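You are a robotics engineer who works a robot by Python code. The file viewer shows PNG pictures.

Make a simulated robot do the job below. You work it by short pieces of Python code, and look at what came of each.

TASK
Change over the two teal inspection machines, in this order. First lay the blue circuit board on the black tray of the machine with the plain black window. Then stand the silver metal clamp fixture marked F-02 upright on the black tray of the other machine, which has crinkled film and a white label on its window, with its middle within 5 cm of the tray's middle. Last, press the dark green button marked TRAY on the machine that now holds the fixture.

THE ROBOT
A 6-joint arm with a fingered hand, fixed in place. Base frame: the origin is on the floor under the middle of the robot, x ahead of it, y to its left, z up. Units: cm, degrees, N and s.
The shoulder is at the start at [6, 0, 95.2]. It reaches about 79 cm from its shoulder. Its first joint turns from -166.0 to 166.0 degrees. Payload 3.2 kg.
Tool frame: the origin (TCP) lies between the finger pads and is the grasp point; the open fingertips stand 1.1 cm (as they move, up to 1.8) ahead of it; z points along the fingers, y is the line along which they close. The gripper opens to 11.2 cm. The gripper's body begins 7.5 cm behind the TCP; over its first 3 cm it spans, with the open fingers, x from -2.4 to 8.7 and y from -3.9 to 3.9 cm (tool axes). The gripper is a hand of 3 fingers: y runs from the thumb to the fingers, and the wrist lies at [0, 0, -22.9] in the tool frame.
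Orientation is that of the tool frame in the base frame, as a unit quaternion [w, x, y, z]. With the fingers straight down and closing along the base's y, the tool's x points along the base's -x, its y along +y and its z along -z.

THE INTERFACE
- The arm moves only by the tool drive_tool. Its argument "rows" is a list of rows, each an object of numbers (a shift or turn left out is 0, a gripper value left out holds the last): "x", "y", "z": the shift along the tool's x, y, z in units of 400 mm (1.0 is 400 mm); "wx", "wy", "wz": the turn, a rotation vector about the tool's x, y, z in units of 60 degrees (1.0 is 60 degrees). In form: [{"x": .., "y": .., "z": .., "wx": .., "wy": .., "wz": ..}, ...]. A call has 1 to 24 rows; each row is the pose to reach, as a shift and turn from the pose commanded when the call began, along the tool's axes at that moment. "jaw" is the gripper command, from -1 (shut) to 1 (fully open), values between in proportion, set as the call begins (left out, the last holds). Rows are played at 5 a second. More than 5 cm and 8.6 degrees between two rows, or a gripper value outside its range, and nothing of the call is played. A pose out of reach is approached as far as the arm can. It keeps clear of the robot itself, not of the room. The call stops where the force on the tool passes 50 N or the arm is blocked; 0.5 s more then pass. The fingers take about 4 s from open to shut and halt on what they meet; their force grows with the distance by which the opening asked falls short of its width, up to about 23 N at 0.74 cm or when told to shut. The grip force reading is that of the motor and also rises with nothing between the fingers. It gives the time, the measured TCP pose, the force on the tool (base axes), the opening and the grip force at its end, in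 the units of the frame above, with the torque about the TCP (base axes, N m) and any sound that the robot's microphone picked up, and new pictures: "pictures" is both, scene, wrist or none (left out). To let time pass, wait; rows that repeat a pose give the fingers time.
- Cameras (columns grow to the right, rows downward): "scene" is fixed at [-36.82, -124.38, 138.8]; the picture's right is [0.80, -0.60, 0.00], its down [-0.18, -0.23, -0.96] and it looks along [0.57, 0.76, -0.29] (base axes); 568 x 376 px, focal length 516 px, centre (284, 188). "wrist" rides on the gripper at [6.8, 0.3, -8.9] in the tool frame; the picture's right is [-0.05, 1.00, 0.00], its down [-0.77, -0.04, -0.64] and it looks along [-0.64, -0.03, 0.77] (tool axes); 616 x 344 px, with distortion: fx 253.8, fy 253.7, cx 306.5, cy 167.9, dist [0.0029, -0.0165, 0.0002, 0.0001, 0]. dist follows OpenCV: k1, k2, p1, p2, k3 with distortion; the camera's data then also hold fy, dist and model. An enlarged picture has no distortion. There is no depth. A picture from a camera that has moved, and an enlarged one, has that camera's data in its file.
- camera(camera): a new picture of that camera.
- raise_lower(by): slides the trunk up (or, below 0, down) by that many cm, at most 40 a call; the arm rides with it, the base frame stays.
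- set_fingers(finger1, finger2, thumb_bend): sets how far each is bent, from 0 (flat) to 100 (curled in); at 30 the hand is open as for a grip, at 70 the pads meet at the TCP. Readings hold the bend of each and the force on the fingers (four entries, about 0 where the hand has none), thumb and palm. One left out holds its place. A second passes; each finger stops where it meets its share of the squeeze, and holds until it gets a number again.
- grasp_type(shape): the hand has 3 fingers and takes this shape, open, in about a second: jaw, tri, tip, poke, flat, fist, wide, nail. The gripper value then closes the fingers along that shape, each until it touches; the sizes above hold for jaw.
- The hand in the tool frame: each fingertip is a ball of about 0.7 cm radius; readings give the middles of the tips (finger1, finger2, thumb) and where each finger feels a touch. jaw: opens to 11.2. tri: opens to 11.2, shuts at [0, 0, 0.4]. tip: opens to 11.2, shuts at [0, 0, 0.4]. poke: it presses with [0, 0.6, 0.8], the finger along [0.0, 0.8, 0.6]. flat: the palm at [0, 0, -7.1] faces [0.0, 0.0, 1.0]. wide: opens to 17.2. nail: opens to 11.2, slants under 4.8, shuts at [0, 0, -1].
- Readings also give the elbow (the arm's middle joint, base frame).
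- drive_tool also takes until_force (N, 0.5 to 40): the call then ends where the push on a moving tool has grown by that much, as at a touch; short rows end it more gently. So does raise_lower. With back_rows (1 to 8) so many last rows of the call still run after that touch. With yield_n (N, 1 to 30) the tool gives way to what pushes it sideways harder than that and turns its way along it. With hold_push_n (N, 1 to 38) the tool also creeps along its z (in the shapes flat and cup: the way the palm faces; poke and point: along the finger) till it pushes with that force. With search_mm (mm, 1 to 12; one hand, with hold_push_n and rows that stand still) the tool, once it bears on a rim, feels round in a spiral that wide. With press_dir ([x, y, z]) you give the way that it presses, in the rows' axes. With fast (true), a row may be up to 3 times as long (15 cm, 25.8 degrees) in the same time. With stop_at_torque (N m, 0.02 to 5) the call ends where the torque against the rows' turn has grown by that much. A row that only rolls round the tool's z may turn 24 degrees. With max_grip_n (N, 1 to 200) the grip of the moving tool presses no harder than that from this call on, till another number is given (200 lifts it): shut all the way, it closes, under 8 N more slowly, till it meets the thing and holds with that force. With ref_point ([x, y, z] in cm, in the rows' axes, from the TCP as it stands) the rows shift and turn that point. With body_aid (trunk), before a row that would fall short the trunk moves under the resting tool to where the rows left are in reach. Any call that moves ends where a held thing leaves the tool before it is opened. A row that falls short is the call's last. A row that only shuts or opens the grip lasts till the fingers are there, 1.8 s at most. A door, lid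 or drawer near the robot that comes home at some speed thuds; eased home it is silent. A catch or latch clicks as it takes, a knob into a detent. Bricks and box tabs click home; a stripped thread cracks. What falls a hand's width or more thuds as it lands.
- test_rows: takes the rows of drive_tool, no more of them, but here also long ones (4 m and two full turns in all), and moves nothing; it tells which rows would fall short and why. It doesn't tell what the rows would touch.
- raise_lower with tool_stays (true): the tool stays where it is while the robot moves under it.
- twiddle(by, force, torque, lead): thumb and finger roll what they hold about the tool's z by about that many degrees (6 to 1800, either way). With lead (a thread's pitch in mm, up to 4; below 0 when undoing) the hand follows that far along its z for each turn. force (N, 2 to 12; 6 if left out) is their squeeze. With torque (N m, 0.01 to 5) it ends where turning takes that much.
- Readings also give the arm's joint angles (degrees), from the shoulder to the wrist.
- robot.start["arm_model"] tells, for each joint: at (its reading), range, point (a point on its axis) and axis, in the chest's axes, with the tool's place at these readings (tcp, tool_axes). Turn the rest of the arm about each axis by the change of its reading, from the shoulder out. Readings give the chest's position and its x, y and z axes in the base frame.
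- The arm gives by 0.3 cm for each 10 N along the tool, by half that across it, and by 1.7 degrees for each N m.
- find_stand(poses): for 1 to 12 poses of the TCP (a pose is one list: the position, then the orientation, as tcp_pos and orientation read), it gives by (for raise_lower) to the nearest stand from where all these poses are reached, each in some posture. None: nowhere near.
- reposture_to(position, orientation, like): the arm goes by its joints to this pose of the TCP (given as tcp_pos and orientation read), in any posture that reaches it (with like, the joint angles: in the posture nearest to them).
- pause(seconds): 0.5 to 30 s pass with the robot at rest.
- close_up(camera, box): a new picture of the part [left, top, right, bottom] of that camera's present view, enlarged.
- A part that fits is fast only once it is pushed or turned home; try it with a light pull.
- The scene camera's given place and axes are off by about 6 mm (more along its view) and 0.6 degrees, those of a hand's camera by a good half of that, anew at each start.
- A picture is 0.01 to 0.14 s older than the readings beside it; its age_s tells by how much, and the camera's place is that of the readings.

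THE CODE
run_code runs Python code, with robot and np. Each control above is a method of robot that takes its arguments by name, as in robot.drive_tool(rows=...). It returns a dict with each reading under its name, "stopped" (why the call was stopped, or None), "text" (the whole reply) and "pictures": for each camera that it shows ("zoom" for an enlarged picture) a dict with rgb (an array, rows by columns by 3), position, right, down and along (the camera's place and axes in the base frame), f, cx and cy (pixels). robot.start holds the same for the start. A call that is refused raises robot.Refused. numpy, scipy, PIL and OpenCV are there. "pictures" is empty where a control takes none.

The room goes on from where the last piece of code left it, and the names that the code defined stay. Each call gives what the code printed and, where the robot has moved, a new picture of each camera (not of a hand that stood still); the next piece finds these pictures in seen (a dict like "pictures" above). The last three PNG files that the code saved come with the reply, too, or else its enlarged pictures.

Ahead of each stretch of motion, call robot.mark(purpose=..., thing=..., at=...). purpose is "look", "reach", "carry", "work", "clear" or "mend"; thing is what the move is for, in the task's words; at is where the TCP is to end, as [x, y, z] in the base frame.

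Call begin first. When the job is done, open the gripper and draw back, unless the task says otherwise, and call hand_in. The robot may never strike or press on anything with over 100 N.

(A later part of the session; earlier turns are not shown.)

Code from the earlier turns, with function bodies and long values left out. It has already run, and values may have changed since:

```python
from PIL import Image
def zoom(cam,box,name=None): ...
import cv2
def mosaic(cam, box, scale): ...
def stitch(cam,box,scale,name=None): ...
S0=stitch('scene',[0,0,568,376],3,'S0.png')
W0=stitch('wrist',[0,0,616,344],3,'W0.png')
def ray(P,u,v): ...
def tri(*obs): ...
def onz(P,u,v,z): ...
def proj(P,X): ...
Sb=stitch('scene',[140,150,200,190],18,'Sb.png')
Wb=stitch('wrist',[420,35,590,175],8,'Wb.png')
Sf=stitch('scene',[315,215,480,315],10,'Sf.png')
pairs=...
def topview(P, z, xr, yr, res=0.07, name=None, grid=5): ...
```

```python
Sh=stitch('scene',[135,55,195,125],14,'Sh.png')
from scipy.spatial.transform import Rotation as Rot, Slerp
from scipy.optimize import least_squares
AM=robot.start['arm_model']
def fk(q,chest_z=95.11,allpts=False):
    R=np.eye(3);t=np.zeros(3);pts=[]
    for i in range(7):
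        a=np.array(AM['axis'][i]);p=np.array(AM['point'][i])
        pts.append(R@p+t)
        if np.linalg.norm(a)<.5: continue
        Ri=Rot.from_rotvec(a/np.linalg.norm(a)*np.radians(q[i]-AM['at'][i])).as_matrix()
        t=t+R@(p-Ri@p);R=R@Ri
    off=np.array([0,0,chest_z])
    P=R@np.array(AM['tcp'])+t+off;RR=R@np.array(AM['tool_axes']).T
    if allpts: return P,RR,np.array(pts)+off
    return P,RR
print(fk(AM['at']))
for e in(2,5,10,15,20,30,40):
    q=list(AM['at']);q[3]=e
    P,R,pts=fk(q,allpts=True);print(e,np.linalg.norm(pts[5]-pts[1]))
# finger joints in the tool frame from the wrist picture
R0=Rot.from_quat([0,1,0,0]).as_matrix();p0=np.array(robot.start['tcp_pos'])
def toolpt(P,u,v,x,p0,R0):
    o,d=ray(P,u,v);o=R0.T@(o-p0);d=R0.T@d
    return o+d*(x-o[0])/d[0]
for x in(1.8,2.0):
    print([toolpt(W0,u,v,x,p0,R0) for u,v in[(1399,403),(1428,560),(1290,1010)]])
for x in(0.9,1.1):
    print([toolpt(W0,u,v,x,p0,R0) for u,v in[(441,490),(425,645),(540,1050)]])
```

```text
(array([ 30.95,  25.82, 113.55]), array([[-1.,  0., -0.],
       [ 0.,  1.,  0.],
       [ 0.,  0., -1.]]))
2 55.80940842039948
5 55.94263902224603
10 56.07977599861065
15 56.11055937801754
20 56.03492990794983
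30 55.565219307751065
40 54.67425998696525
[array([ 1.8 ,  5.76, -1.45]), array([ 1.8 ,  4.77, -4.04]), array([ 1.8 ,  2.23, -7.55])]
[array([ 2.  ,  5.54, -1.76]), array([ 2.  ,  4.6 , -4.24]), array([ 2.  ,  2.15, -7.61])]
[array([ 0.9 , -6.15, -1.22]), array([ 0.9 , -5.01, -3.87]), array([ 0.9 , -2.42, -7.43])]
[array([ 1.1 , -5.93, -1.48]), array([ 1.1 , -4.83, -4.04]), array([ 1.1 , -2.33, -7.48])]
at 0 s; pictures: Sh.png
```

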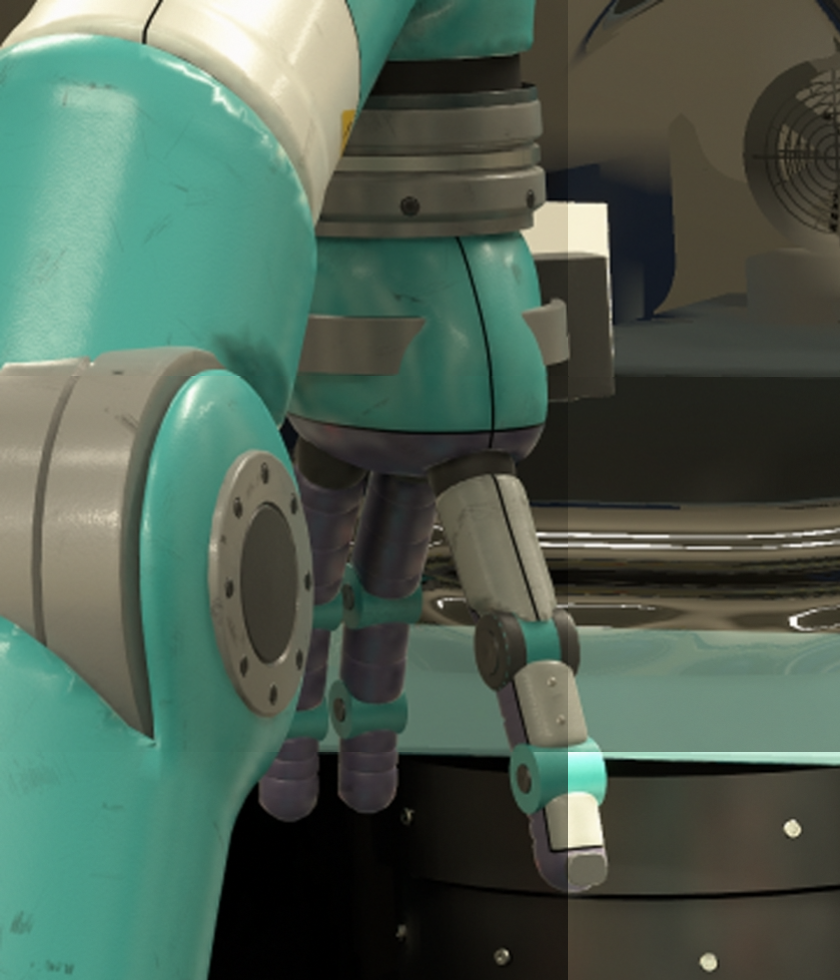

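```python
def q2R(q): return Rot.from_quat([q[1],q[2],q[3],q[0]]).as_matrix()
def R2q(R):
    q=Rot.from_matrix(R).as_quat();return [float(q[3]),float(q[0]),float(q[1]),float(q[2])]
def ori(az,tilt,roll=0):
    # fingers lean outward (azimuth az) by tilt from straight down; roll 0: camera on the upper/outer side
    a,t=np.radians(az),np.radians(tilt);r=np.array([np.cos(a),np.sin(a),0]);k=np.array([0,0,1.])
    z=np.sin(t)*r-np.cos(t)*k;x=np.cos(t)*r+np.sin(t)*k
    return np.stack([x,np.cross(z,x),z],1)@Rot.from_euler('z',roll,degrees=True).as_matrix()
IDX=[0,1,3,4,5,6]
def ik(p,R,q0,cz):
    def f(x):
        q=np.zeros(7);q[IDX]=x;P,RR=fk(q,cz)
        return np.r_[P-p,20*Rot.from_matrix(R.T@RR).as_rotvec(),1e-4*(x-np.array(q0)[IDX])]
    s=least_squares(f,np.array(q0,float)[IDX]);q=np.zeros(7);q[IDX]=s.x
    return q,np.linalg.norm(s.fun[:6])
class St: pass
st=St();st.p=np.array(robot.start['tcp_pos']);st.R=q2R(robot.start['orientation']);st.r=robot.start
def torows(poses,p=None,R=None):
    p=st.p if p is None else p;R=st.R if R is None else R
    rows=[]
    for P,RR in poses:
        d=R.T@(P-p)/40;w=np.degrees(Rot.from_matrix(R.T@RR).as_rotvec())/60
        rows.append(dict(x=float(d[0]),y=float(d[1]),z=float(d[2]),wx=float(w[0]),wy=float(w[1]),wz=float(w[2])))
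    return rows
def prof(n,a=0.25,b=None):
    b=a if b is None else b
    t=(np.arange(n*20)+.5)/(n*20);v=np.ones_like(t)
    if a>0: v=np.minimum(v,t/a)
    if b>0: v=np.minimum(v,(1-t)/b)
    s=np.cumsum(v);return (s/s[-1])[19::20]
def bez(pts,s):
    pts=[np.array(p,float) for p in pts]
    while len(pts)>1: pts=[(1-s)*a+s*b for a,b in zip(pts,pts[1:])]
    return pts[0]
def slerp(R0,R1,s): return R0@Rot.from_rotvec(s*Rot.from_matrix(R0.T@R1).as_rotvec()).as_matrix()
def path(pts,R1,n,a=.25,b=None):
    return [(bez([st.p]+list(pts),s),slerp(st.R,R1,s)) for s in prof(n,a,b)]
def check(poses,cz=None,q=None,every=2,p=None,R=None):
    q=st.r['joint angles'] if q is None else q;cz=st.r['chest position'][2] if cz is None else cz
    pp=st.p if p is None else p;RR=st.R if R is None else R;md=ma=mq=0
    for i,(P,R) in enumerate(poses):
        q1,e=ik(P,R,q,cz);dq=np.abs(q1-q).max();q=q1
        md=max(md,np.linalg.norm(P-pp));ma=max(ma,np.degrees(Rot.from_matrix(RR.T@R).magnitude()));mq=max(mq,dq);pp,RR=P,R
        if i%every==0 or i==len(poses)-1: print(i,P.round(1),q[IDX].round(0),'err %.2f'%e,'wrist',(P-22.9*R[:,2]).round(1))
    print('max step cm %.2f deg %.2f joint %.1f'%(md,ma,mq));return q
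def show(r):
    for k in('stopped','time_s','tcp_pos','orientation','contact_force','ft_torque','finger_gap','grip_force','bend','finger forces','fingertips','joint angles','chest position'):
        print(k,r.get(k))
    for k in r:
        if k not in robot.start and k not in('pictures','text'): print(k,r[k])
def go(poses,quiet=False,**kw):
    r=robot.drive_tool(rows=torows(poses),**kw);st.r=r
    if r['stopped']: st.p=np.array(r['tcp_pos']);st.R=q2R(r['orientation'])
    else: st.p,st.R=poses[-1]
    if not quiet: show(r)
    print('off aim',np.array(r['tcp_pos'])-poses[-1][0],np.degrees(Rot.from_matrix(q2R(r['orientation'])@poses[-1][1].T).as_rotvec()),r['stopped'])
    return r
hs=np.mean([onz(Wb,*pairs[k][1],88.0) for k in('hs top NL','hs top NR','hs top FR','hs top FL')],0);print(hs)
for t in(32,34,36,38,40,42):
    R=ori(57,t);P=np.array([hs[0],hs[1],87.7])-0.4*R[:,2]-0.3*np.array([.545,.839,0])
    print(t,robot.test_rows(rows=torows([(P,R)]))['text'],robot.find_stand(poses=[list(map(float,P))+R2q(R)])['text'])
R=ori(57,36)
check(path([[38,48,112],[42.5,55.5,96]],R,24),cz=103)
```

```text
[43.98 57.56 88.  ]
32 would fall short: row 1 (row 1: the arm is stretched; short by 3.5 cm and 10.0 degrees; no clear posture reaches the last pose from here; it does with the tool turned by [28.0, 3.0, 11.0] degrees about the base axes; with body_aid the robot looks for a place from which the rows are in reach)
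fingertips at the last pose, as now bent (base frame): [[49.5, 54.7, 88.3], [48.6, 53.3, 87.2], [38.6, 60.8, 87.8]] by: None
34 would fall short: row 1 (row 1: the arm is stretched; short by 1.6 cm and 4.0 degrees; the last pose is in reach with the trunk moved by 5.0 cm; with body_aid the robot looks for a place from which the rows are in reach)
fingertips at the last pose, as now bent (base frame): [[49.5, 54.7, 88.3], [48.6, 53.3, 87.2], [38.6, 60.8, 87.8]] by: None
36 every row is in reach
fingertips at the last pose, as now bent (base frame): [[49.5, 54.7, 88.3], [48.6, 53.3, 87.1], [38.6, 60.8, 87.8]] by: None
38 every row is in reach
fingertips at the last pose, as now bent (base frame): [[49.5, 54.7, 88.4], [48.7, 53.3, 87.1], [38.6, 60.8, 87.8]] by: None
40 every row is in reach
fingertips at the last pose, as now bent (base frame): [[49.5, 54.6, 88.4], [48.7, 53.4, 87.1], [38.6, 60.8, 87.8]] by: None
42 every row is in reach
fingertips at the last pose, as now bent (base frame): [[49.5, 54.6, 88.4], [48.7, 53.4, 87.1], [38.6, 60.8, 87.8]] by: 10.0
0 [ 31.   26.  113.6] [-46.  14.  72. -39. 116. -82.] err 0.00 wrist [ 31.   26.  136.5]
2 [ 31.5  27.7 113.4] [-46.  17.  68. -37. 117. -78.] err 0.00 wrist [ 31.8  27.  136.3]
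4 [ 32.5  30.8 113. ] [-47.  22.  61. -35. 117. -68.] err 0.00 wrist [ 33.3  28.9 135.8]
6 [ 34.   35.  112.2] [-47.  29.  52. -30. 115. -54.] err 0.00 wrist [ 35.   31.3 134.7]
8 [ 35.4  39.  110.9] [-48.  36.  44. -25. 111. -37.] err 0.00 wrist [ 36.2  33.4 133.1]
10 [ 36.7  42.6 109.3] [-49.  40.  40. -20. 104. -20.] err 0.00 wrist [ 37.   35.3 131. ]
12 [ 38.   45.9 107.4] [-50.  44.  39. -15.  93.  -2.] err 0.00 wrist [ 37.2  37.  128.5]
14 [ 39.2  48.9 105.1] [-51.  46.  41. -11.  81.  16.] err 0.00 wrist [ 37.1  38.7 125.5]
16 [ 40.4  51.4 102.4] [-53.  49.  43.  -8.  69.  35.] err 0.00 wrist [ 36.7  40.5 122.2]
18 [41.4 53.6 99.5] [-55.  52.  45.  -9.  59.  54.] err 0.00 wrist [ 36.   42.2 118.6]
20 [42.1 54.8 97.3] [-56.  55.  45. -11.  53.  68.] err 0.00 wrist [ 35.5  43.5 116. ]
22 [42.5 55.4 96.1] [-57.  57.  44. -13.  50.  75.] err 0.00 wrist [ 35.2  44.1 114.7]
23 [42.5 55.5 96. ] [-57.  57.  44. -13.  50.  76.] err 0.00 wrist [ 35.2  44.2 114.5]
max step cm 2.32 deg 7.00 joint 47.3
at 0 s; pictures: scene, wrist
```

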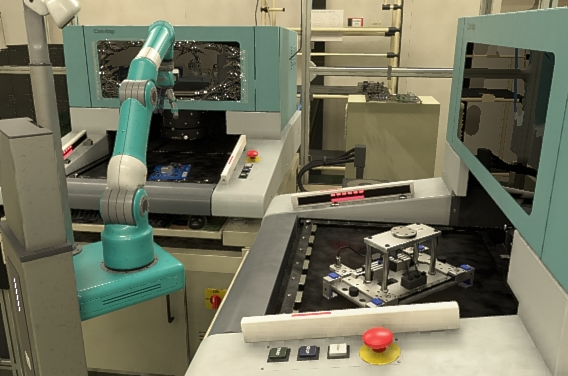

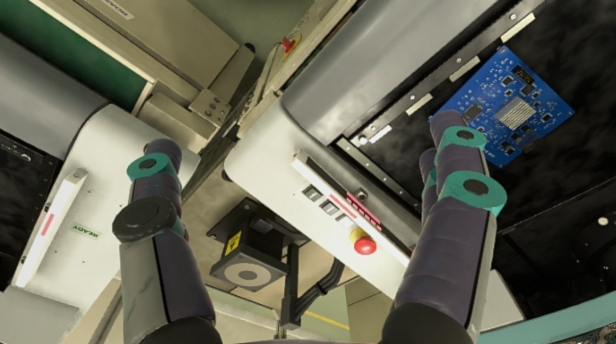

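```python
uvA=lambda p:np.array([(p[0]+p[1])/2**.5,(p[1]-p[0])/2**.5,p[2]])
uvB=lambda p:np.array([(p[0]-p[1])/2**.5,(p[1]+p[0])/2**.5,p[2]])
for a,b in[((679,334),(1588,968)),((682,402),(1490,812))]:
    x,e=tri((S0,*a),(W0,*b));print(x,e,uvA(x))
for up in(5,8,11):
  for t in(31,32,33,34,35):
    R=ori(57,t);P=np.array([hs[0],hs[1],87.7-up])-0.4*R[:,2]-0.3*np.array([.545,.839,0])
    print(up,t,np.linalg.norm(P-22.9*R[:,2]-[6,0,95.1]).round(2),robot.test_rows(rows=torows([(P,R)]))['text'][:90])
for ft in robot.start['fingertips']: print(proj(Sh,p0+R0@np.array(ft)))
print(proj(S0,[6,0,79.9]),proj(S0,[6,0,95.1]))
```

```text
[ 72.68  61.12 106.65] [0.17, 0.17] [ 94.61  -8.18 106.65]
[72.88 61.16 97.24] [0.02, 0.02] [94.78 -8.29 97.24]
5 31 57.17 would fall short: row 1 (row 1: the arm is stretched; short by 2.1 cm and 6.0 degrees; no 
5 32 56.79 would fall short: row 1 (row 1: the arm is stretched; short by 1.2 cm and 3.0 degrees; no 
5 33 56.43 would fall short: row 1 (row 1: the arm is stretched; short by 0.6 cm and 1.0 degrees; the
5 34 56.06 every row is in reach
fingertips at the last pose, as now bent (base frame): [[49.5, 54.7,
5 35 55.7 every row is in reach
fingertips at the last pose, as now bent (base frame): [[49.5, 54.7,
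8 31 56.85 would fall short: row 1 (row 1: the arm is stretched; short by 1.4 cm and 3.0 degrees; no 
8 32 56.48 would fall short: row 1 (row 1: the arm is stretched; short by 0.6 cm and 1.0 degrees; no 
8 33 56.13 every row is in reach
fingertips at the last pose, as now bent (base frame): [[49.5, 54.7,
8 34 55.77 every row is in reach
fingertips at the last pose, as now bent (base frame): [[49.5, 54.7,
8 35 55.42 every row is in reach
fingertips at the last pose, as now bent (base frame): [[49.5, 54.7,
11 31 56.68 would fall short: row 1 (row 1: the arm is stretched; short by 1.0 cm and 2.0 degrees; no 
11 32 56.33 every row is in reach
fingertips at the last pose, as now bent (base frame): [[49.5, 54.7,
11 33 55.98 every row is in reach
fingertips at the last pose, as now bent (base frame): [[49.5, 54.7,
11 34 55.64 every row is in reach
fingertips at the last pose, as now bent (base frame): [[49.5, 54.7,
11 35 55.3 every row is in reach
fingertips at the last pose, as now bent (base frame): [[49.5, 54.7,
[309.66 836.43]
[390.01 826.99]
[593.92 897.54]
[393.38 789.02] [378.05 626.44]
at 0 s; pictures: scene, wrist
```

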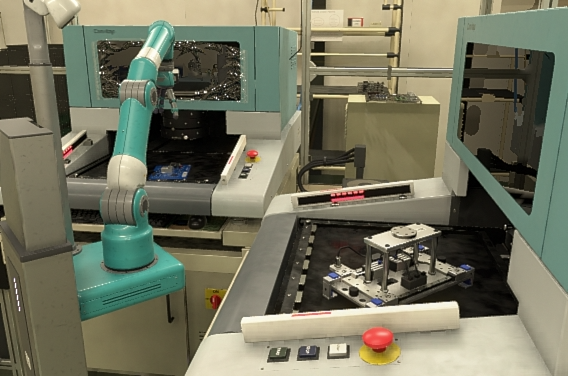

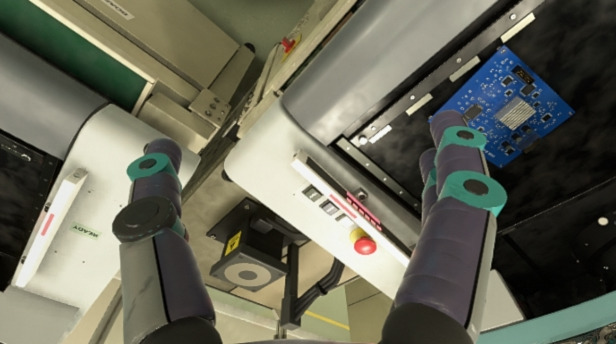

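```python
R=ori(57,36);P1=np.array([43.0,56.0,94.5])
robot.mark(purpose='reach',thing='blue circuit board',at=[43.9,57.4,87.3])
r=robot.raise_lower(by=9,tool_stays=True);st.r=r;show(r)
st.p=np.array(r['tcp_pos']);st.R=q2R(r['orientation'])
ps=path([[39,49,109],P1],R,24);check(ps,every=6)
t=robot.test_rows(rows=torows(ps))['text'];print(t)
if t.startswith('every') and not r['stopped']:
    r=go(ps,jaw=0.15)
    W1=stitch('wrist',[0,0,616,344],3,'W1.png');r1=r
    S1=stitch('scene',[100,60,300,230],6,'S1.png')
```

```text
stopped None
time_s 1.8
tcp_pos [30.92, 25.82, 113.58]
orientation [0.0, 0.001, 1.0, 0.0]
contact_force [0.3, 0.0, 0.3]
ft_torque [0.01, 0.01, 0.0]
finger_gap 11.18
grip_force 0.0
bend [30.0, 30.0, 30.0]
finger forces [0.0, 0.0, 0.0, 0.1, 0.0, 0.1]
fingertips [[1.01, 6.23, 0.54], [-0.97, 6.25, 0.51], [-0.01, -6.36, 0.39]]
joint angles [-46.0, 12.9, 0.0, 75.3, -36.4, 111.9, -80.4]
chest position [-0.06, -0.01, 104.11]
0 [ 31.   26.  113.5] [-46.  13.  75. -36. 112. -80.] err 0.00 wrist [ 31.   26.  136.4]
6 [ 34.3  35.3 111.1] [-47.  29.  57. -26. 108. -51.] err 0.00 wrist [ 35.3  31.6 133.6]
12 [ 38.6  46.6 105.4] [-50.  45.  44. -11.  86.  -1.] err 0.00 wrist [ 37.9  37.7 126.5]
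18 [42.  54.2 97.7] [-54.  56.  44.  -7.  55.  54.] err 0.00 wrist [ 36.6  42.8 116.9]
23 [43.  56.  94.5] [-56.  61.  42. -12.  48.  77.] err 0.00 wrist [ 35.7  44.7 113. ]
max step cm 2.48 deg 7.00 joint 9.6
every row is in reach
fingertips at the last pose, as now bent (base frame): [[48.8, 53.6, 94.8], [47.9, 52.3, 93.6], [37.8, 59.7, 94.3]]
stopped None
time_s 6.8
tcp_pos [43.03, 56.08, 94.53]
orientation [-0.148, 0.835, 0.455, 0.272]
contact_force [-0.8, 0.4, 0.5]
ft_torque [-0.02, 0.02, 0.0]
finger_gap 6.56
grip_force 0.1
bend [47.0, 47.0, 46.0]
finger forces [0.1, 0.0, 0.0, 0.1, 0.0, 0.0]
fingertips [[0.96, 3.95, 0.44], [-0.96, 3.84, 0.36], [0.0, -3.84, 0.42]]
joint angles [-56.5, 60.9, 0.0, 42.1, -12.0, 47.8, 76.5]
chest position [-0.05, 0.01, 104.06]
joints allow a turn about the tool's z of [90.0, -250.0]
off aim [0.03 0.08 0.03] [ 0.05 -0.06  0.17] None
at 7 s; pictures: scene, wrist, W1.png, S1.png
```

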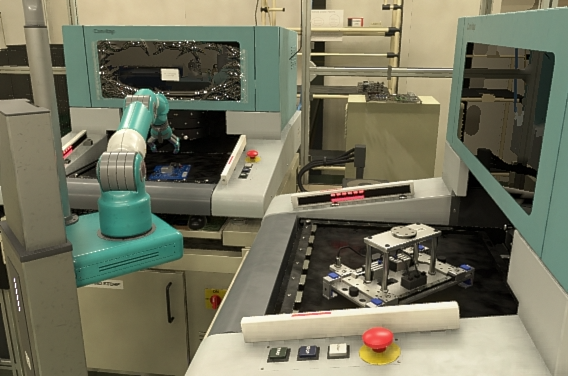

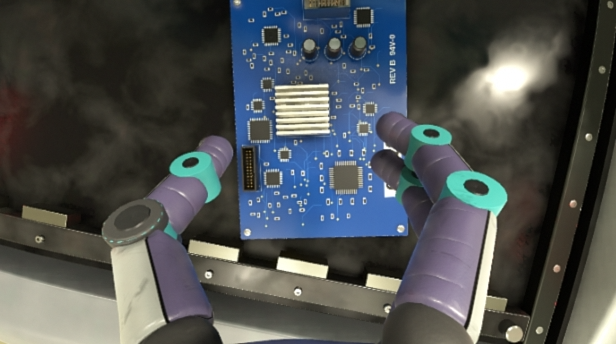

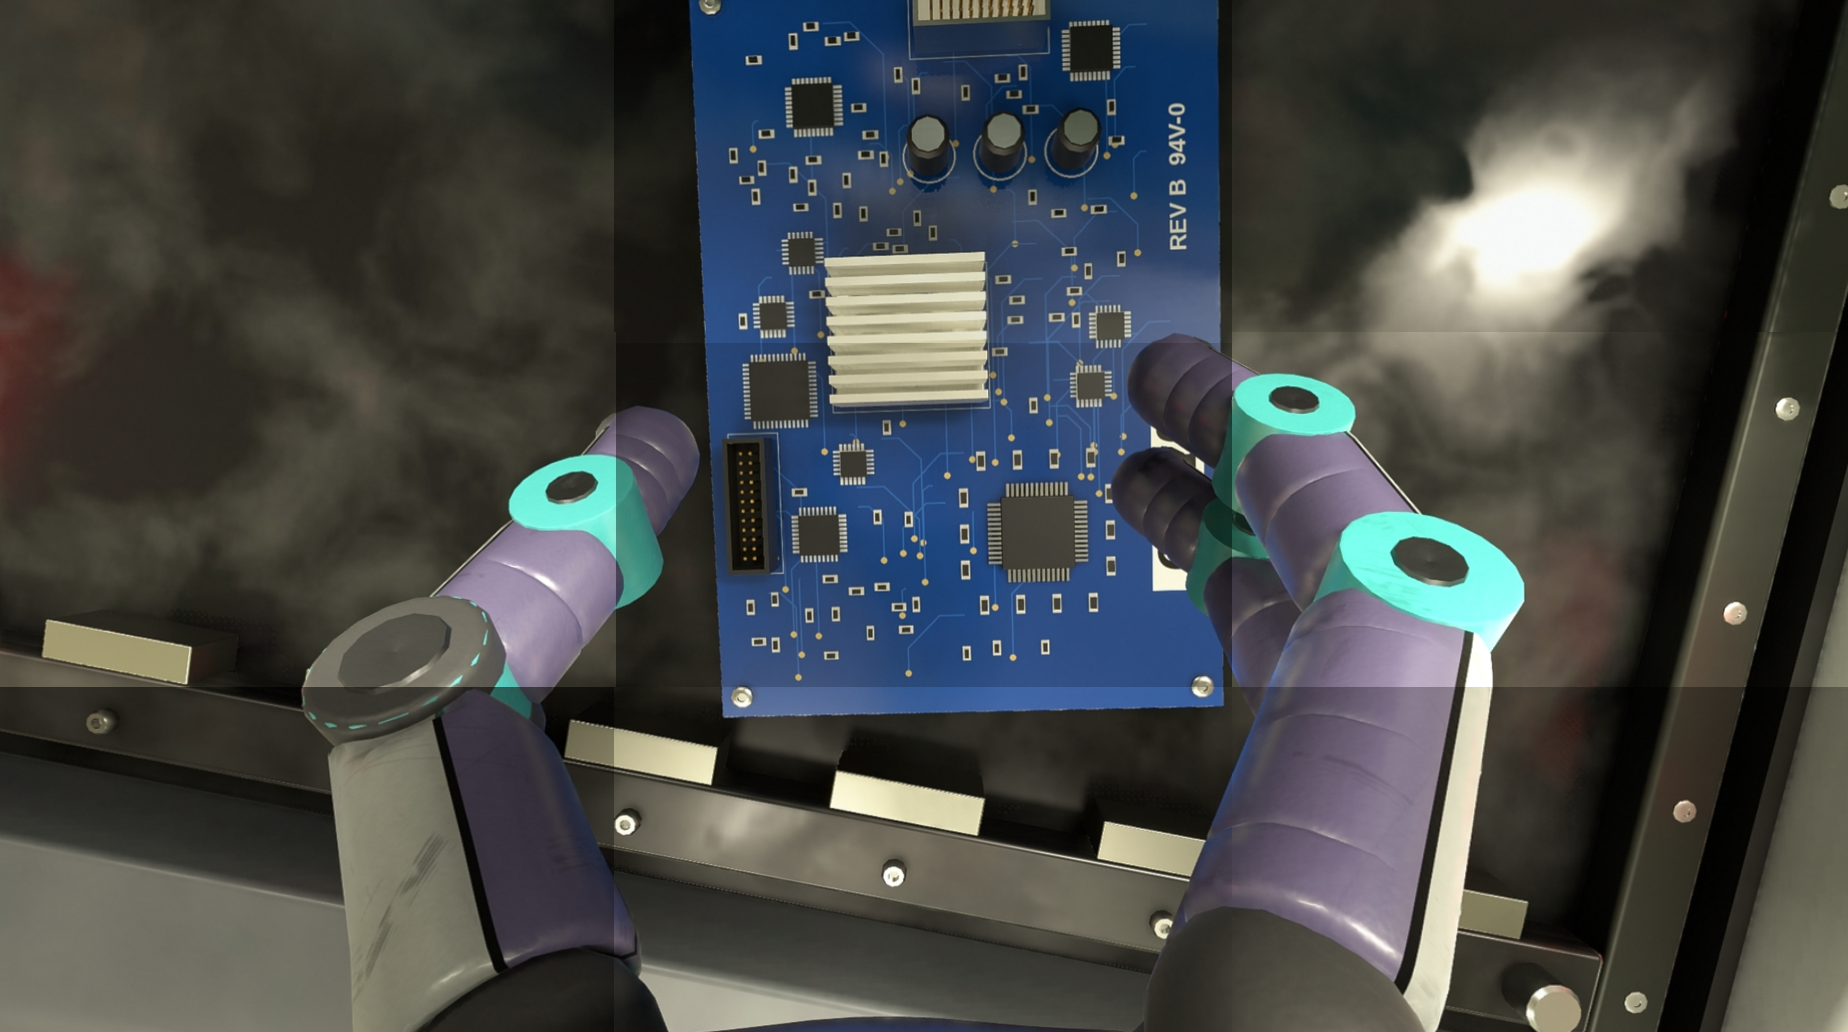

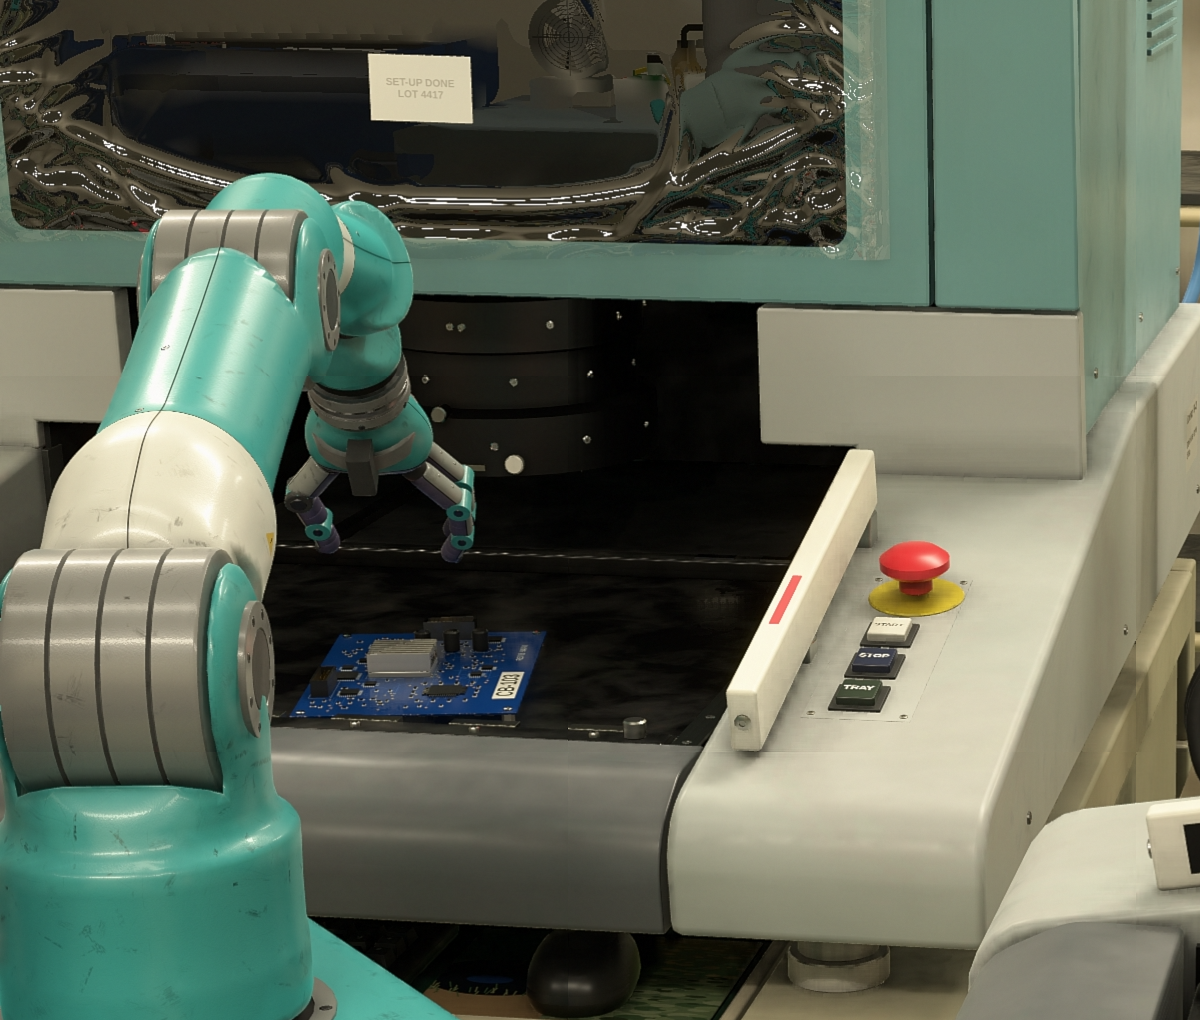

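```python
for P in(S0,Sb,Sf,Sh,S1): P['cam']='s'
for P in(W0,Wb,W1): P['cam']='w'
def corr(P,c=None):
    c=CAL if c is None else c
    c=c[:6] if P['cam']=='s' else c[6:12]
    A=np.stack([P['right'],P['down'],P['along']],1)
    A2=A@Rot.from_rotvec(np.radians(c[3:])).as_matrix()
    Q=dict(P);Q.update(position=P['position']+A@c[:3],right=A2[:,0],down=A2[:,1],along=A2[:,2]);return Q
OBS={k:[(Sb,*a),(Wb,*b)] for k,(a,b) in pairs.items()}
for k,uv in {'near-right':(1223,705.5),'near-left':(723.5,716.5),'hs top NL':(830,403),'hs top NR':(988,398),'hs top FR':(984.5,253),'hs top FL':(825,258.5)}.items(): OBS[k].append((W1,*uv))
OBS['scrFL']=[(Wb,1245,617),(W1,709,4)]
OBS['via1']=[(Wb,343,500),(W1,1013,657)]
OBS['via2']=[(Wb,461,363),(W1,908.5,673.5)]
OBS['via3']=[(Wb,611,214),(W1,798.5,677)]
OBS['via4']=[(Wb,1091,567),(W1,753,149)]
OBS['via5']=[(Wb,579,894),(W1,1134,196)]
OBS['knob']=[(W0,1088,421),(W1,1554,1010),(S1,635,721)]
OBS['rs1']=[(W0,1044,445),(W1,1636,1002)]
OBS['rs2']=[(W0,1102,493),(W1,1685,811)]
OBS['rs3']=[(W0,1155,537),(W1,1735,613)]
OBS['rs4']=[(W0,1203,577),(W1,1787,409)]
OBS['rs5']=[(W0,1247,614),(W1,1841,196)]
OBS['fs2']=[(W0,1377,179),(W1,893,875)]
OBS['fs3']=[(W0,1548,42),(W1,626,824)]
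OBS['TRAY']=[(W0,938,582),(S1,858,687)]
OBS['START']=[(W0,1034,662),(S1,890,624)]
OBS['curt']=[(W0,884,465),(S1,742,721)]
OBS['pscrew']=[(W0,883,583),(S1,903,716)]
OBS['hood1']=[(W0,1490,812),(S1,762,441)]
KNOWN=[(Sh,uv,p0+R0@np.array(ft)) for ft,uv in zip(robot.start['fingertips'],[(289,793),(368,785),(569,857)])]
p1=np.array(r1['tcp_pos']);R1=q2R(r1['orientation'])
KNOWN+=[(S1,(452,551),p1+R1@np.array(r1['fingertips'][1])),(S1,(329,543),p1+R1@np.array(r1['fingertips'][2]))]
FLAT=[['far-left','far-right','near-right','near-left','via1','via2','via3','via4','via5'],['rs1','rs2','rs3','rs4','rs5'],['hs top NL','hs top NR','hs top FR','hs top FL']]
def bundle(verbose=True):
    global CAL,PT
    keys=list(OBS);X0=np.array([tri(*OBS[k])[0] for k in keys])
    def f(x):
        c=x[:12];X=x[12:].reshape(-1,3);res=list(c/np.array([.4,.4,.8,.4,.4,.4,.2,.2,.3,.25,.25,.25]));cache={}
        def C(P):
            if id(P) not in cache: cache[id(P)]=corr(P,c)
            return cache[id(P)]
        for k,Xk in zip(keys,X):
            for P,u,v in OBS[k]: res+=list((proj(C(P),Xk)-[u,v])/P['f']/(0.0006 if P['cam']=='s' else 0.002))
        for P,uv,Xk in KNOWN: res+=list((proj(C(P),Xk)-uv)/P['f']*np.linalg.norm(Xk-P['position'])/0.15)
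        for g in FLAT:
            z=np.array([X[keys.index(k)][2] for k in g]);res+=list((z-z.mean())/0.03)
        return np.array(res)
    s=least_squares(f,np.r_[np.zeros(12),X0.ravel()],loss='soft_l1')
    CAL=s.x[:12];PT=dict(zip(keys,s.x[12:].reshape(-1,3)))
    print('cal',CAL,'rms',np.sqrt(np.mean(s.fun**2)),np.abs(s.fun).max())
    if verbose:
        for k in keys: print(k,PT[k])
bundle()
print([proj(corr(W1),p1+R1@np.array(ft)) for ft in r1['fingertips']])
print([proj(W1,p1+R1@np.array(ft)) for ft in r1['fingertips']])
```

```text
cal [-0.1   0.33 -0.21 -0.19  0.23 -0.08  0.15  0.1  -0.1   0.04 -0.01 -0.43] rms 0.35687317873716484 2.0247346303630778
far-left [45.11 70.14 84.8 ]
far-right [56.89 62.6  84.8 ]
near-right [46.06 45.77 84.8 ]
near-left [34.3  53.34 84.8 ]
hs top NL [41.98 58.64 86.4 ]
hs top NR [45.38 56.43 86.4 ]
hs top FR [47.3  59.48 86.4 ]
hs top FL [43.94 61.66 86.4 ]
hs bot NL [42.02 58.65 84.84]
hs bot NR [45.39 56.49 84.84]
scrFL [45.28 69.39 84.85]
via1 [42.02 50.17 84.8 ]
via2 [39.34 51.43 84.8 ]
via3 [36.72 53.08 84.8 ]
via4 [44.06 65.65 84.8 ]
via5 [51.74 58.72 84.8 ]
knob [48.52 34.9  86.28]
rs1 [50.79 32.67 85.16]
rs2 [54.68 36.56 85.16]
rs3 [58.57 40.47 85.16]
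rs4 [62.45 44.35 85.16]
rs5 [66.36 48.27 85.16]
fs2 [35.95 47.2  85.56]
fs3 [30.63 52.5  85.56]
TRAY [58.68 26.02 88.71]
START [65.05 32.24 90.25]
curt [49.13 23.29 88.95]
pscrew [59.58 22.44 87.67]
hood1 [74.71 62.99 96.  ]
[array([1179.67,  384.19]), array([1152.7 ,  492.64]), array([658.31, 456.51])]
[array([1191.71,  387.73]), array([1164.05,  496.67]), array([665.65, 464.2 ])]
at 7 s; pictures: none, as the robot has not moved
```

```python
hs=np.mean([PT[k] for k in('hs top NL','hs top NR','hs top FR','hs top FL')],0)
d=PT['far-left']-PT['near-left']+PT['far-right']-PT['near-right'];azb=np.degrees(np.arctan2(d[1],d[0]));print(hs,azb)
rh=np.array([np.cos(np.radians(azb)),np.sin(np.radians(azb)),0])
Rg=Rot.from_rotvec(-np.radians(3.5)*rh).as_matrix()@ori(azb,38.3)
mid=np.array([hs[0],hs[1],85.98])-0.25*rh
Pg=mid-0.4*Rg[:,2]
for ft in([.96,2.72,.4],[-.96,2.72,.4],[0,-2.72,.4],[-.96,3.84,.36],[0,-3.84,.42]): print(Pg+Rg@np.array(ft))
ps=path([[Pg[0],Pg[1],91],Pg],Rg,14,.15,.3);check(ps,every=4)
t=robot.test_rows(rows=torows(ps))['text'];print(t)
if t.startswith('every'):
    robot.mark(purpose='reach',thing='blue circuit board',at=[float(v) for v in Pg])
    r=go(ps,until_force=4)
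    W2=stitch('wrist',[150,30,470,260],4,'W2.png')
    S2=stitch('scene',[135,140,205,190],12,'S2.png')
```

```text
[44.65 59.05 86.4 ] 57.24082859643834
[47.17 58.03 86.74]
[46.42 56.72 85.55]
[42.23 60.31 85.81]
[47.35 56.1  85.65]
[41.3  60.93 85.73]
0 [43.1 56.1 94.3] [-56.  61.  42. -12.  48.  77.] err 0.00 wrist [ 35.7  44.8 112.9]
4 [43.8 57.6 91.8] [-57.  69.  31. -15.  50.  77.] err 0.00 wrist [ 36.   46.3 110.1]
8 [44.3 58.5 88.7] [-58.  77.  23. -16.  50.  78.] err 0.00 wrist [ 36.   47.1 106.8]
12 [44.4 58.6 86.4] [-58.  79.  24. -17.  46.  80.] err 0.00 wrist [ 35.8  47.3 104.3]
13 [44.4 58.6 86.3] [-58.  79.  24. -17.  46.  80.] err 0.00 wrist [ 35.8  47.3 104.2]
max step cm 0.82 deg 0.39 joint 2.9
every row is in reach
fingertips at the last pose, as now bent (base frame): [[48.2, 57.5, 86.9], [47.4, 56.1, 85.7], [41.2, 61.0, 85.9]]
stopped None
time_s 11.2
tcp_pos [44.35, 58.65, 86.34]
orientation [-0.133, 0.825, 0.461, 0.299]
contact_force [0.8, -0.5, 0.3]
ft_torque [0.05, -0.02, -0.01]
finger_gap 6.56
grip_force 0.1
bend [47.0, 47.0, 46.0]
finger forces [0.0, 0.0, 0.0, 0.0, 0.0, 0.1]
fingertips [[0.96, 3.95, 0.44], [-0.96, 3.84, 0.36], [0.0, -3.84, 0.42]]
joint angles [-57.8, 79.4, 0.0, 22.4, -16.8, 46.6, 79.9]
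chest position [0.0, 0.14, 104.39]
joints allow a turn about the tool's z of [90.0, -250.0]
off aim [-0.01  0.01  0.05] [-0.03  0.35  0.03] None
at 11 s; pictures: scene, wrist, W2.png, S2.png
```

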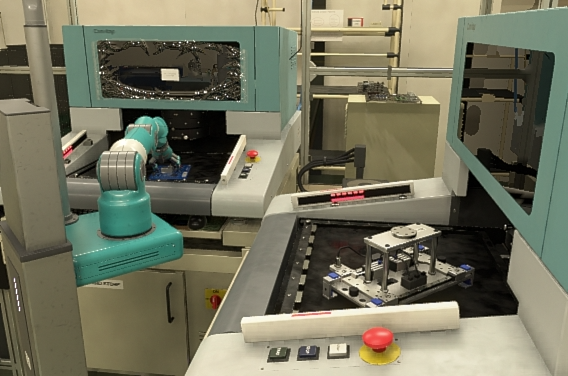

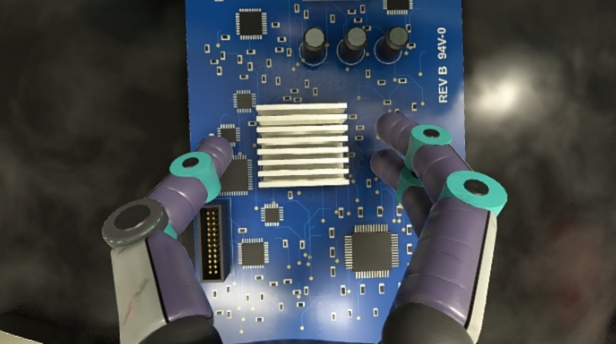

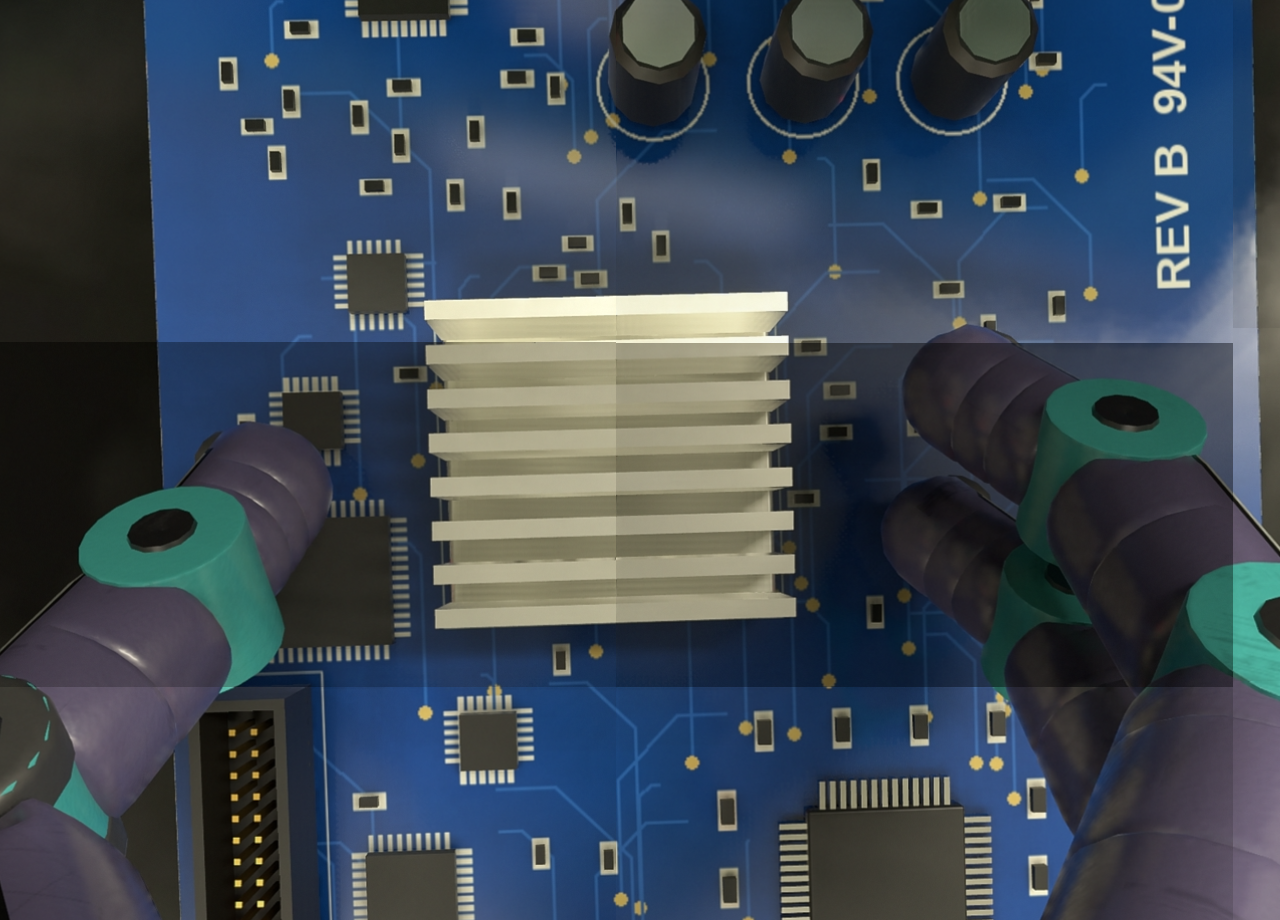

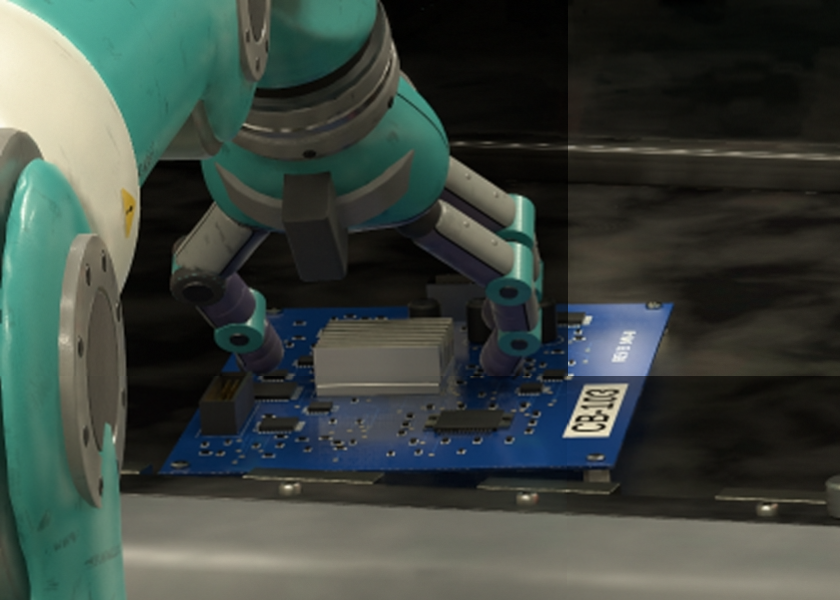

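```python
W2['cam']='w';S2['cam']='s'
for k,uv in {'hs top NL':(435.5,628.5),'hs top NR':(795.5,616.5),'hs top FR':(787,292),'hs top FL':(424.5,301),'via4':(272,61),'via5':(1081.5,176)}.items(): OBS[k].append((W2,*uv))
bundle(False)
hs2=np.mean([PT[k] for k in('hs top NL','hs top NR','hs top FR','hs top FL')],0);print(hs2,PT['via4'])
dz=PT['via4'][2]-84.8
if abs(dz)<0.25:
    Pg2=st.p+[0,0,dz-0.08]
    r=go([(Pg2,st.R)]*2,jaw=-1,max_grip_n=14)
    print(r['text'])
    W3=stitch('wrist',[150,30,470,260],4,'W3.png')
    S3=stitch('scene',[135,140,205,190],12,'S3.png')
```

```text
cal [-0.06  0.19 -0.2  -0.22  0.24 -0.17  0.27  0.13 -0.    0.   -0.11 -0.61] rms 0.4434837029966531 2.424905327522245
[44.64 58.98 86.37] [44.03 65.56 84.78]
stopped None
time_s 12.1
tcp_pos [44.38, 58.65, 86.3]
orientation [-0.132, 0.825, 0.461, 0.3]
contact_force [1.1, -0.6, 1.0]
ft_torque [-0.04, -0.03, 0.0]
finger_gap 5.04
grip_force 0.1
bend [53.0, 51.0, 52.0]
finger forces [0.0, 2.1, 0.1, 0.1, 0.0, 0.1]
fingertips [[0.96, 2.99, 0.44], [-0.98, 3.32, 0.41], [-0.08, -3.29, 0.46]]
joint angles [-57.8, 79.8, 0.0, 21.8, -17.0, 46.9, 79.9]
chest position [0.0, 0.12, 104.39]
touch [None, [-1.37, 3.37, 1.24], None]
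joints allow a turn about the tool's z of [90.0, -250.0]
off aim [0.02 0.01 0.11] [-0.07  0.2  -0.02] None
time_s: 12.1
tcp_pos: [44.38, 58.65, 86.3]
orientation: [-0.132, 0.825, 0.461, 0.3]
contact_force: [1.1, -0.6, 1.0]
ft_torque: [-0.04, -0.03, 0.0]
finger_gap: 5.04
grip_force: 0.1
shape: jaw
bend: [53.0, 51.0, 52.0]
finger forces: [0.0, 2.1, 0.1, 0.1, 0.0, 0.1]
fingertips: [[0.96, 2.99, 0.44], [-0.98, 3.32, 0.41], [-0.08, -3.29, 0.46]]
touch: [-, [-1.37, 3.37, 1.24], -]
joint angles: [-57.8, 79.8, 0.0, 21.8, -17.0, 46.9, 79.9]
elbow: [21.76, 25.11, 106.27]
joints allow a turn about the tool's z of: [90.0, -250.0]
trunk travel left (down, up): [-52.5, 6.5]
chest position: [0.0, 0.12, 104.39]
chest axes: [[1.0, -0.0001, 0.0001], [0.0001, 1.0, 0.0], [-0.0001, 0.0, 1.0]]
at 13 s; pictures: scene, wrist, W3.png, S3.png
```

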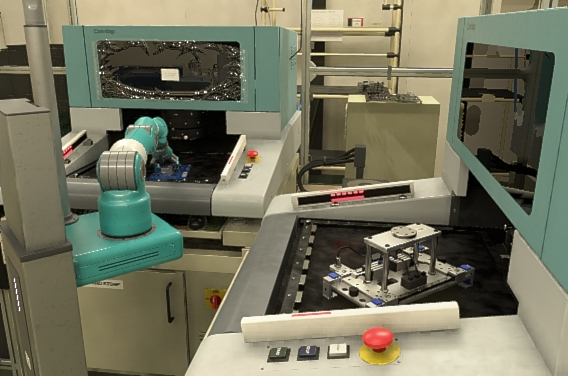

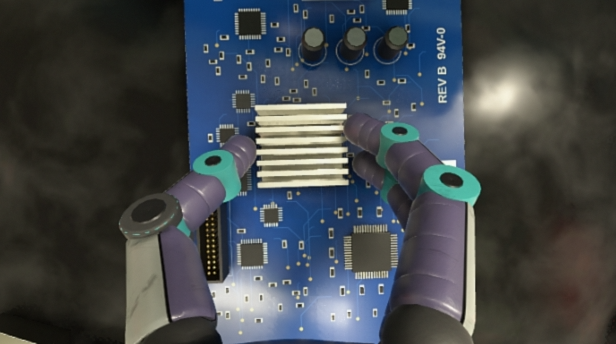

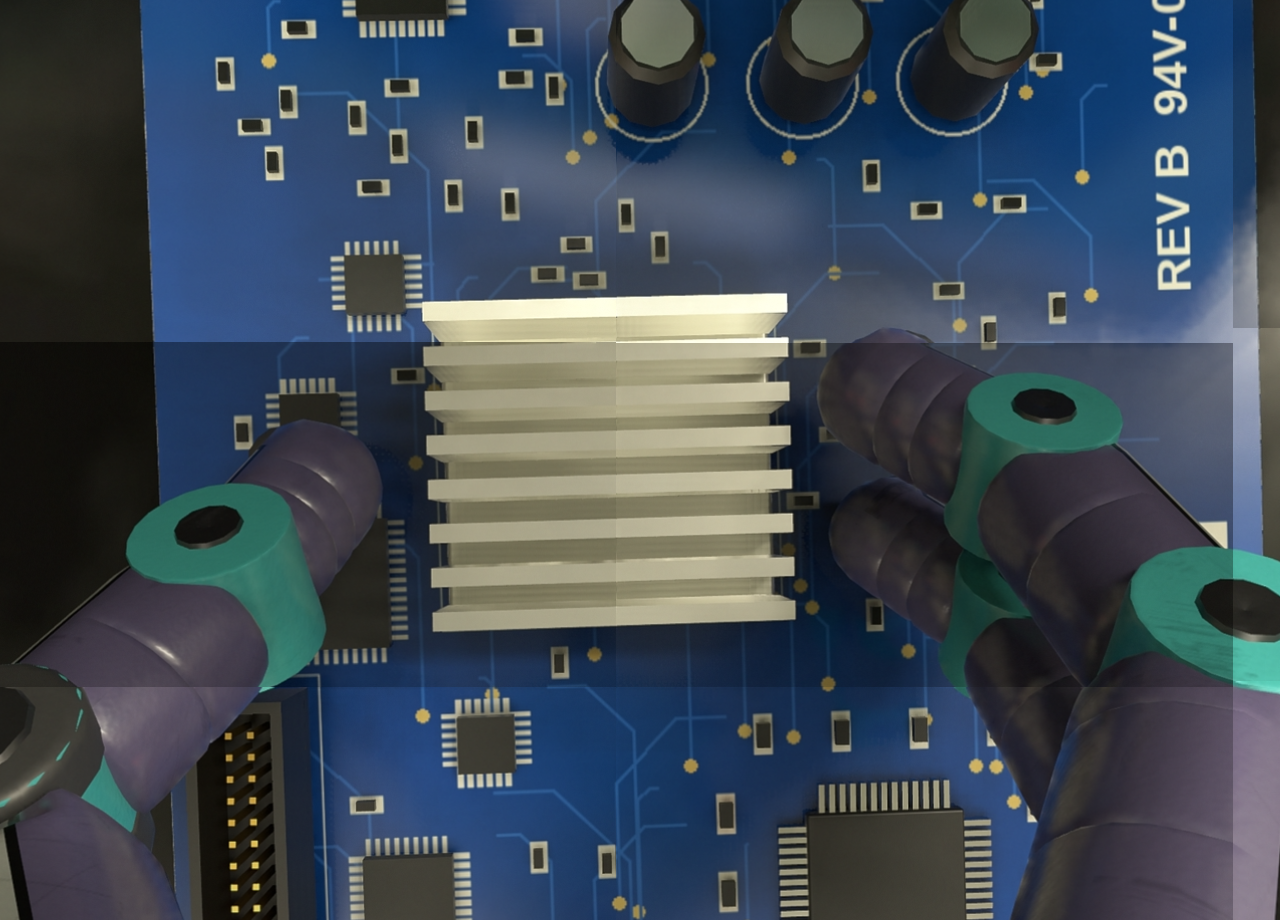

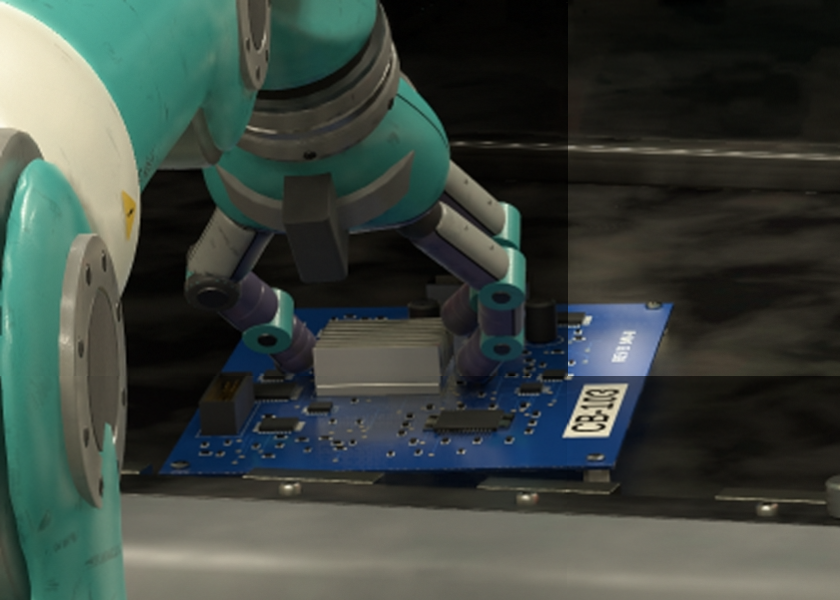

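```python
Pg3=st.p+[0,0,0.22]
r=go([(Pg3,st.R)]*5,jaw=-1,max_grip_n=14)
print(r.get('touch'))
W3=stitch('wrist',[150,30,470,260],4,'W3.png')
S3=stitch('scene',[135,140,205,190],12,'S3.png')
```

```text
stopped None
time_s 14.0
tcp_pos [44.19, 58.76, 86.5]
orientation [-0.132, 0.825, 0.46, 0.3]
contact_force [0.1, 0.0, -0.1]
ft_torque [-0.03, -0.09, -0.02]
finger_gap 3.46
grip_force 13.8
bend [59.0, 57.0, 58.0]
finger forces [6.4, 7.4, 0.0, 0.0, 12.1, 0.1]
fingertips [[0.95, 2.14, 0.31], [-1.03, 2.51, 0.34], [0.03, -2.27, 0.32]]
joint angles [-57.9, 79.4, 0.0, 22.1, -17.1, 46.9, 80.0]
chest position [0.0, 0.14, 104.39]
mean force [-0.07, 0.09, 0.01]
touch [[0.89, 2.2, 0.92], [-0.99, 2.11, 0.42], [-0.02, -1.84, 0.31]]
joints allow a turn about the tool's z of [90.0, -250.0]
off aim [-0.17  0.12  0.09] [-0.04  0.22 -0.12] None
[[0.89, 2.2, 0.92], [-0.99, 2.11, 0.42], [-0.02, -1.84, 0.31]]
at 14 s; pictures: scene, wrist, W3.png, S3.png
```

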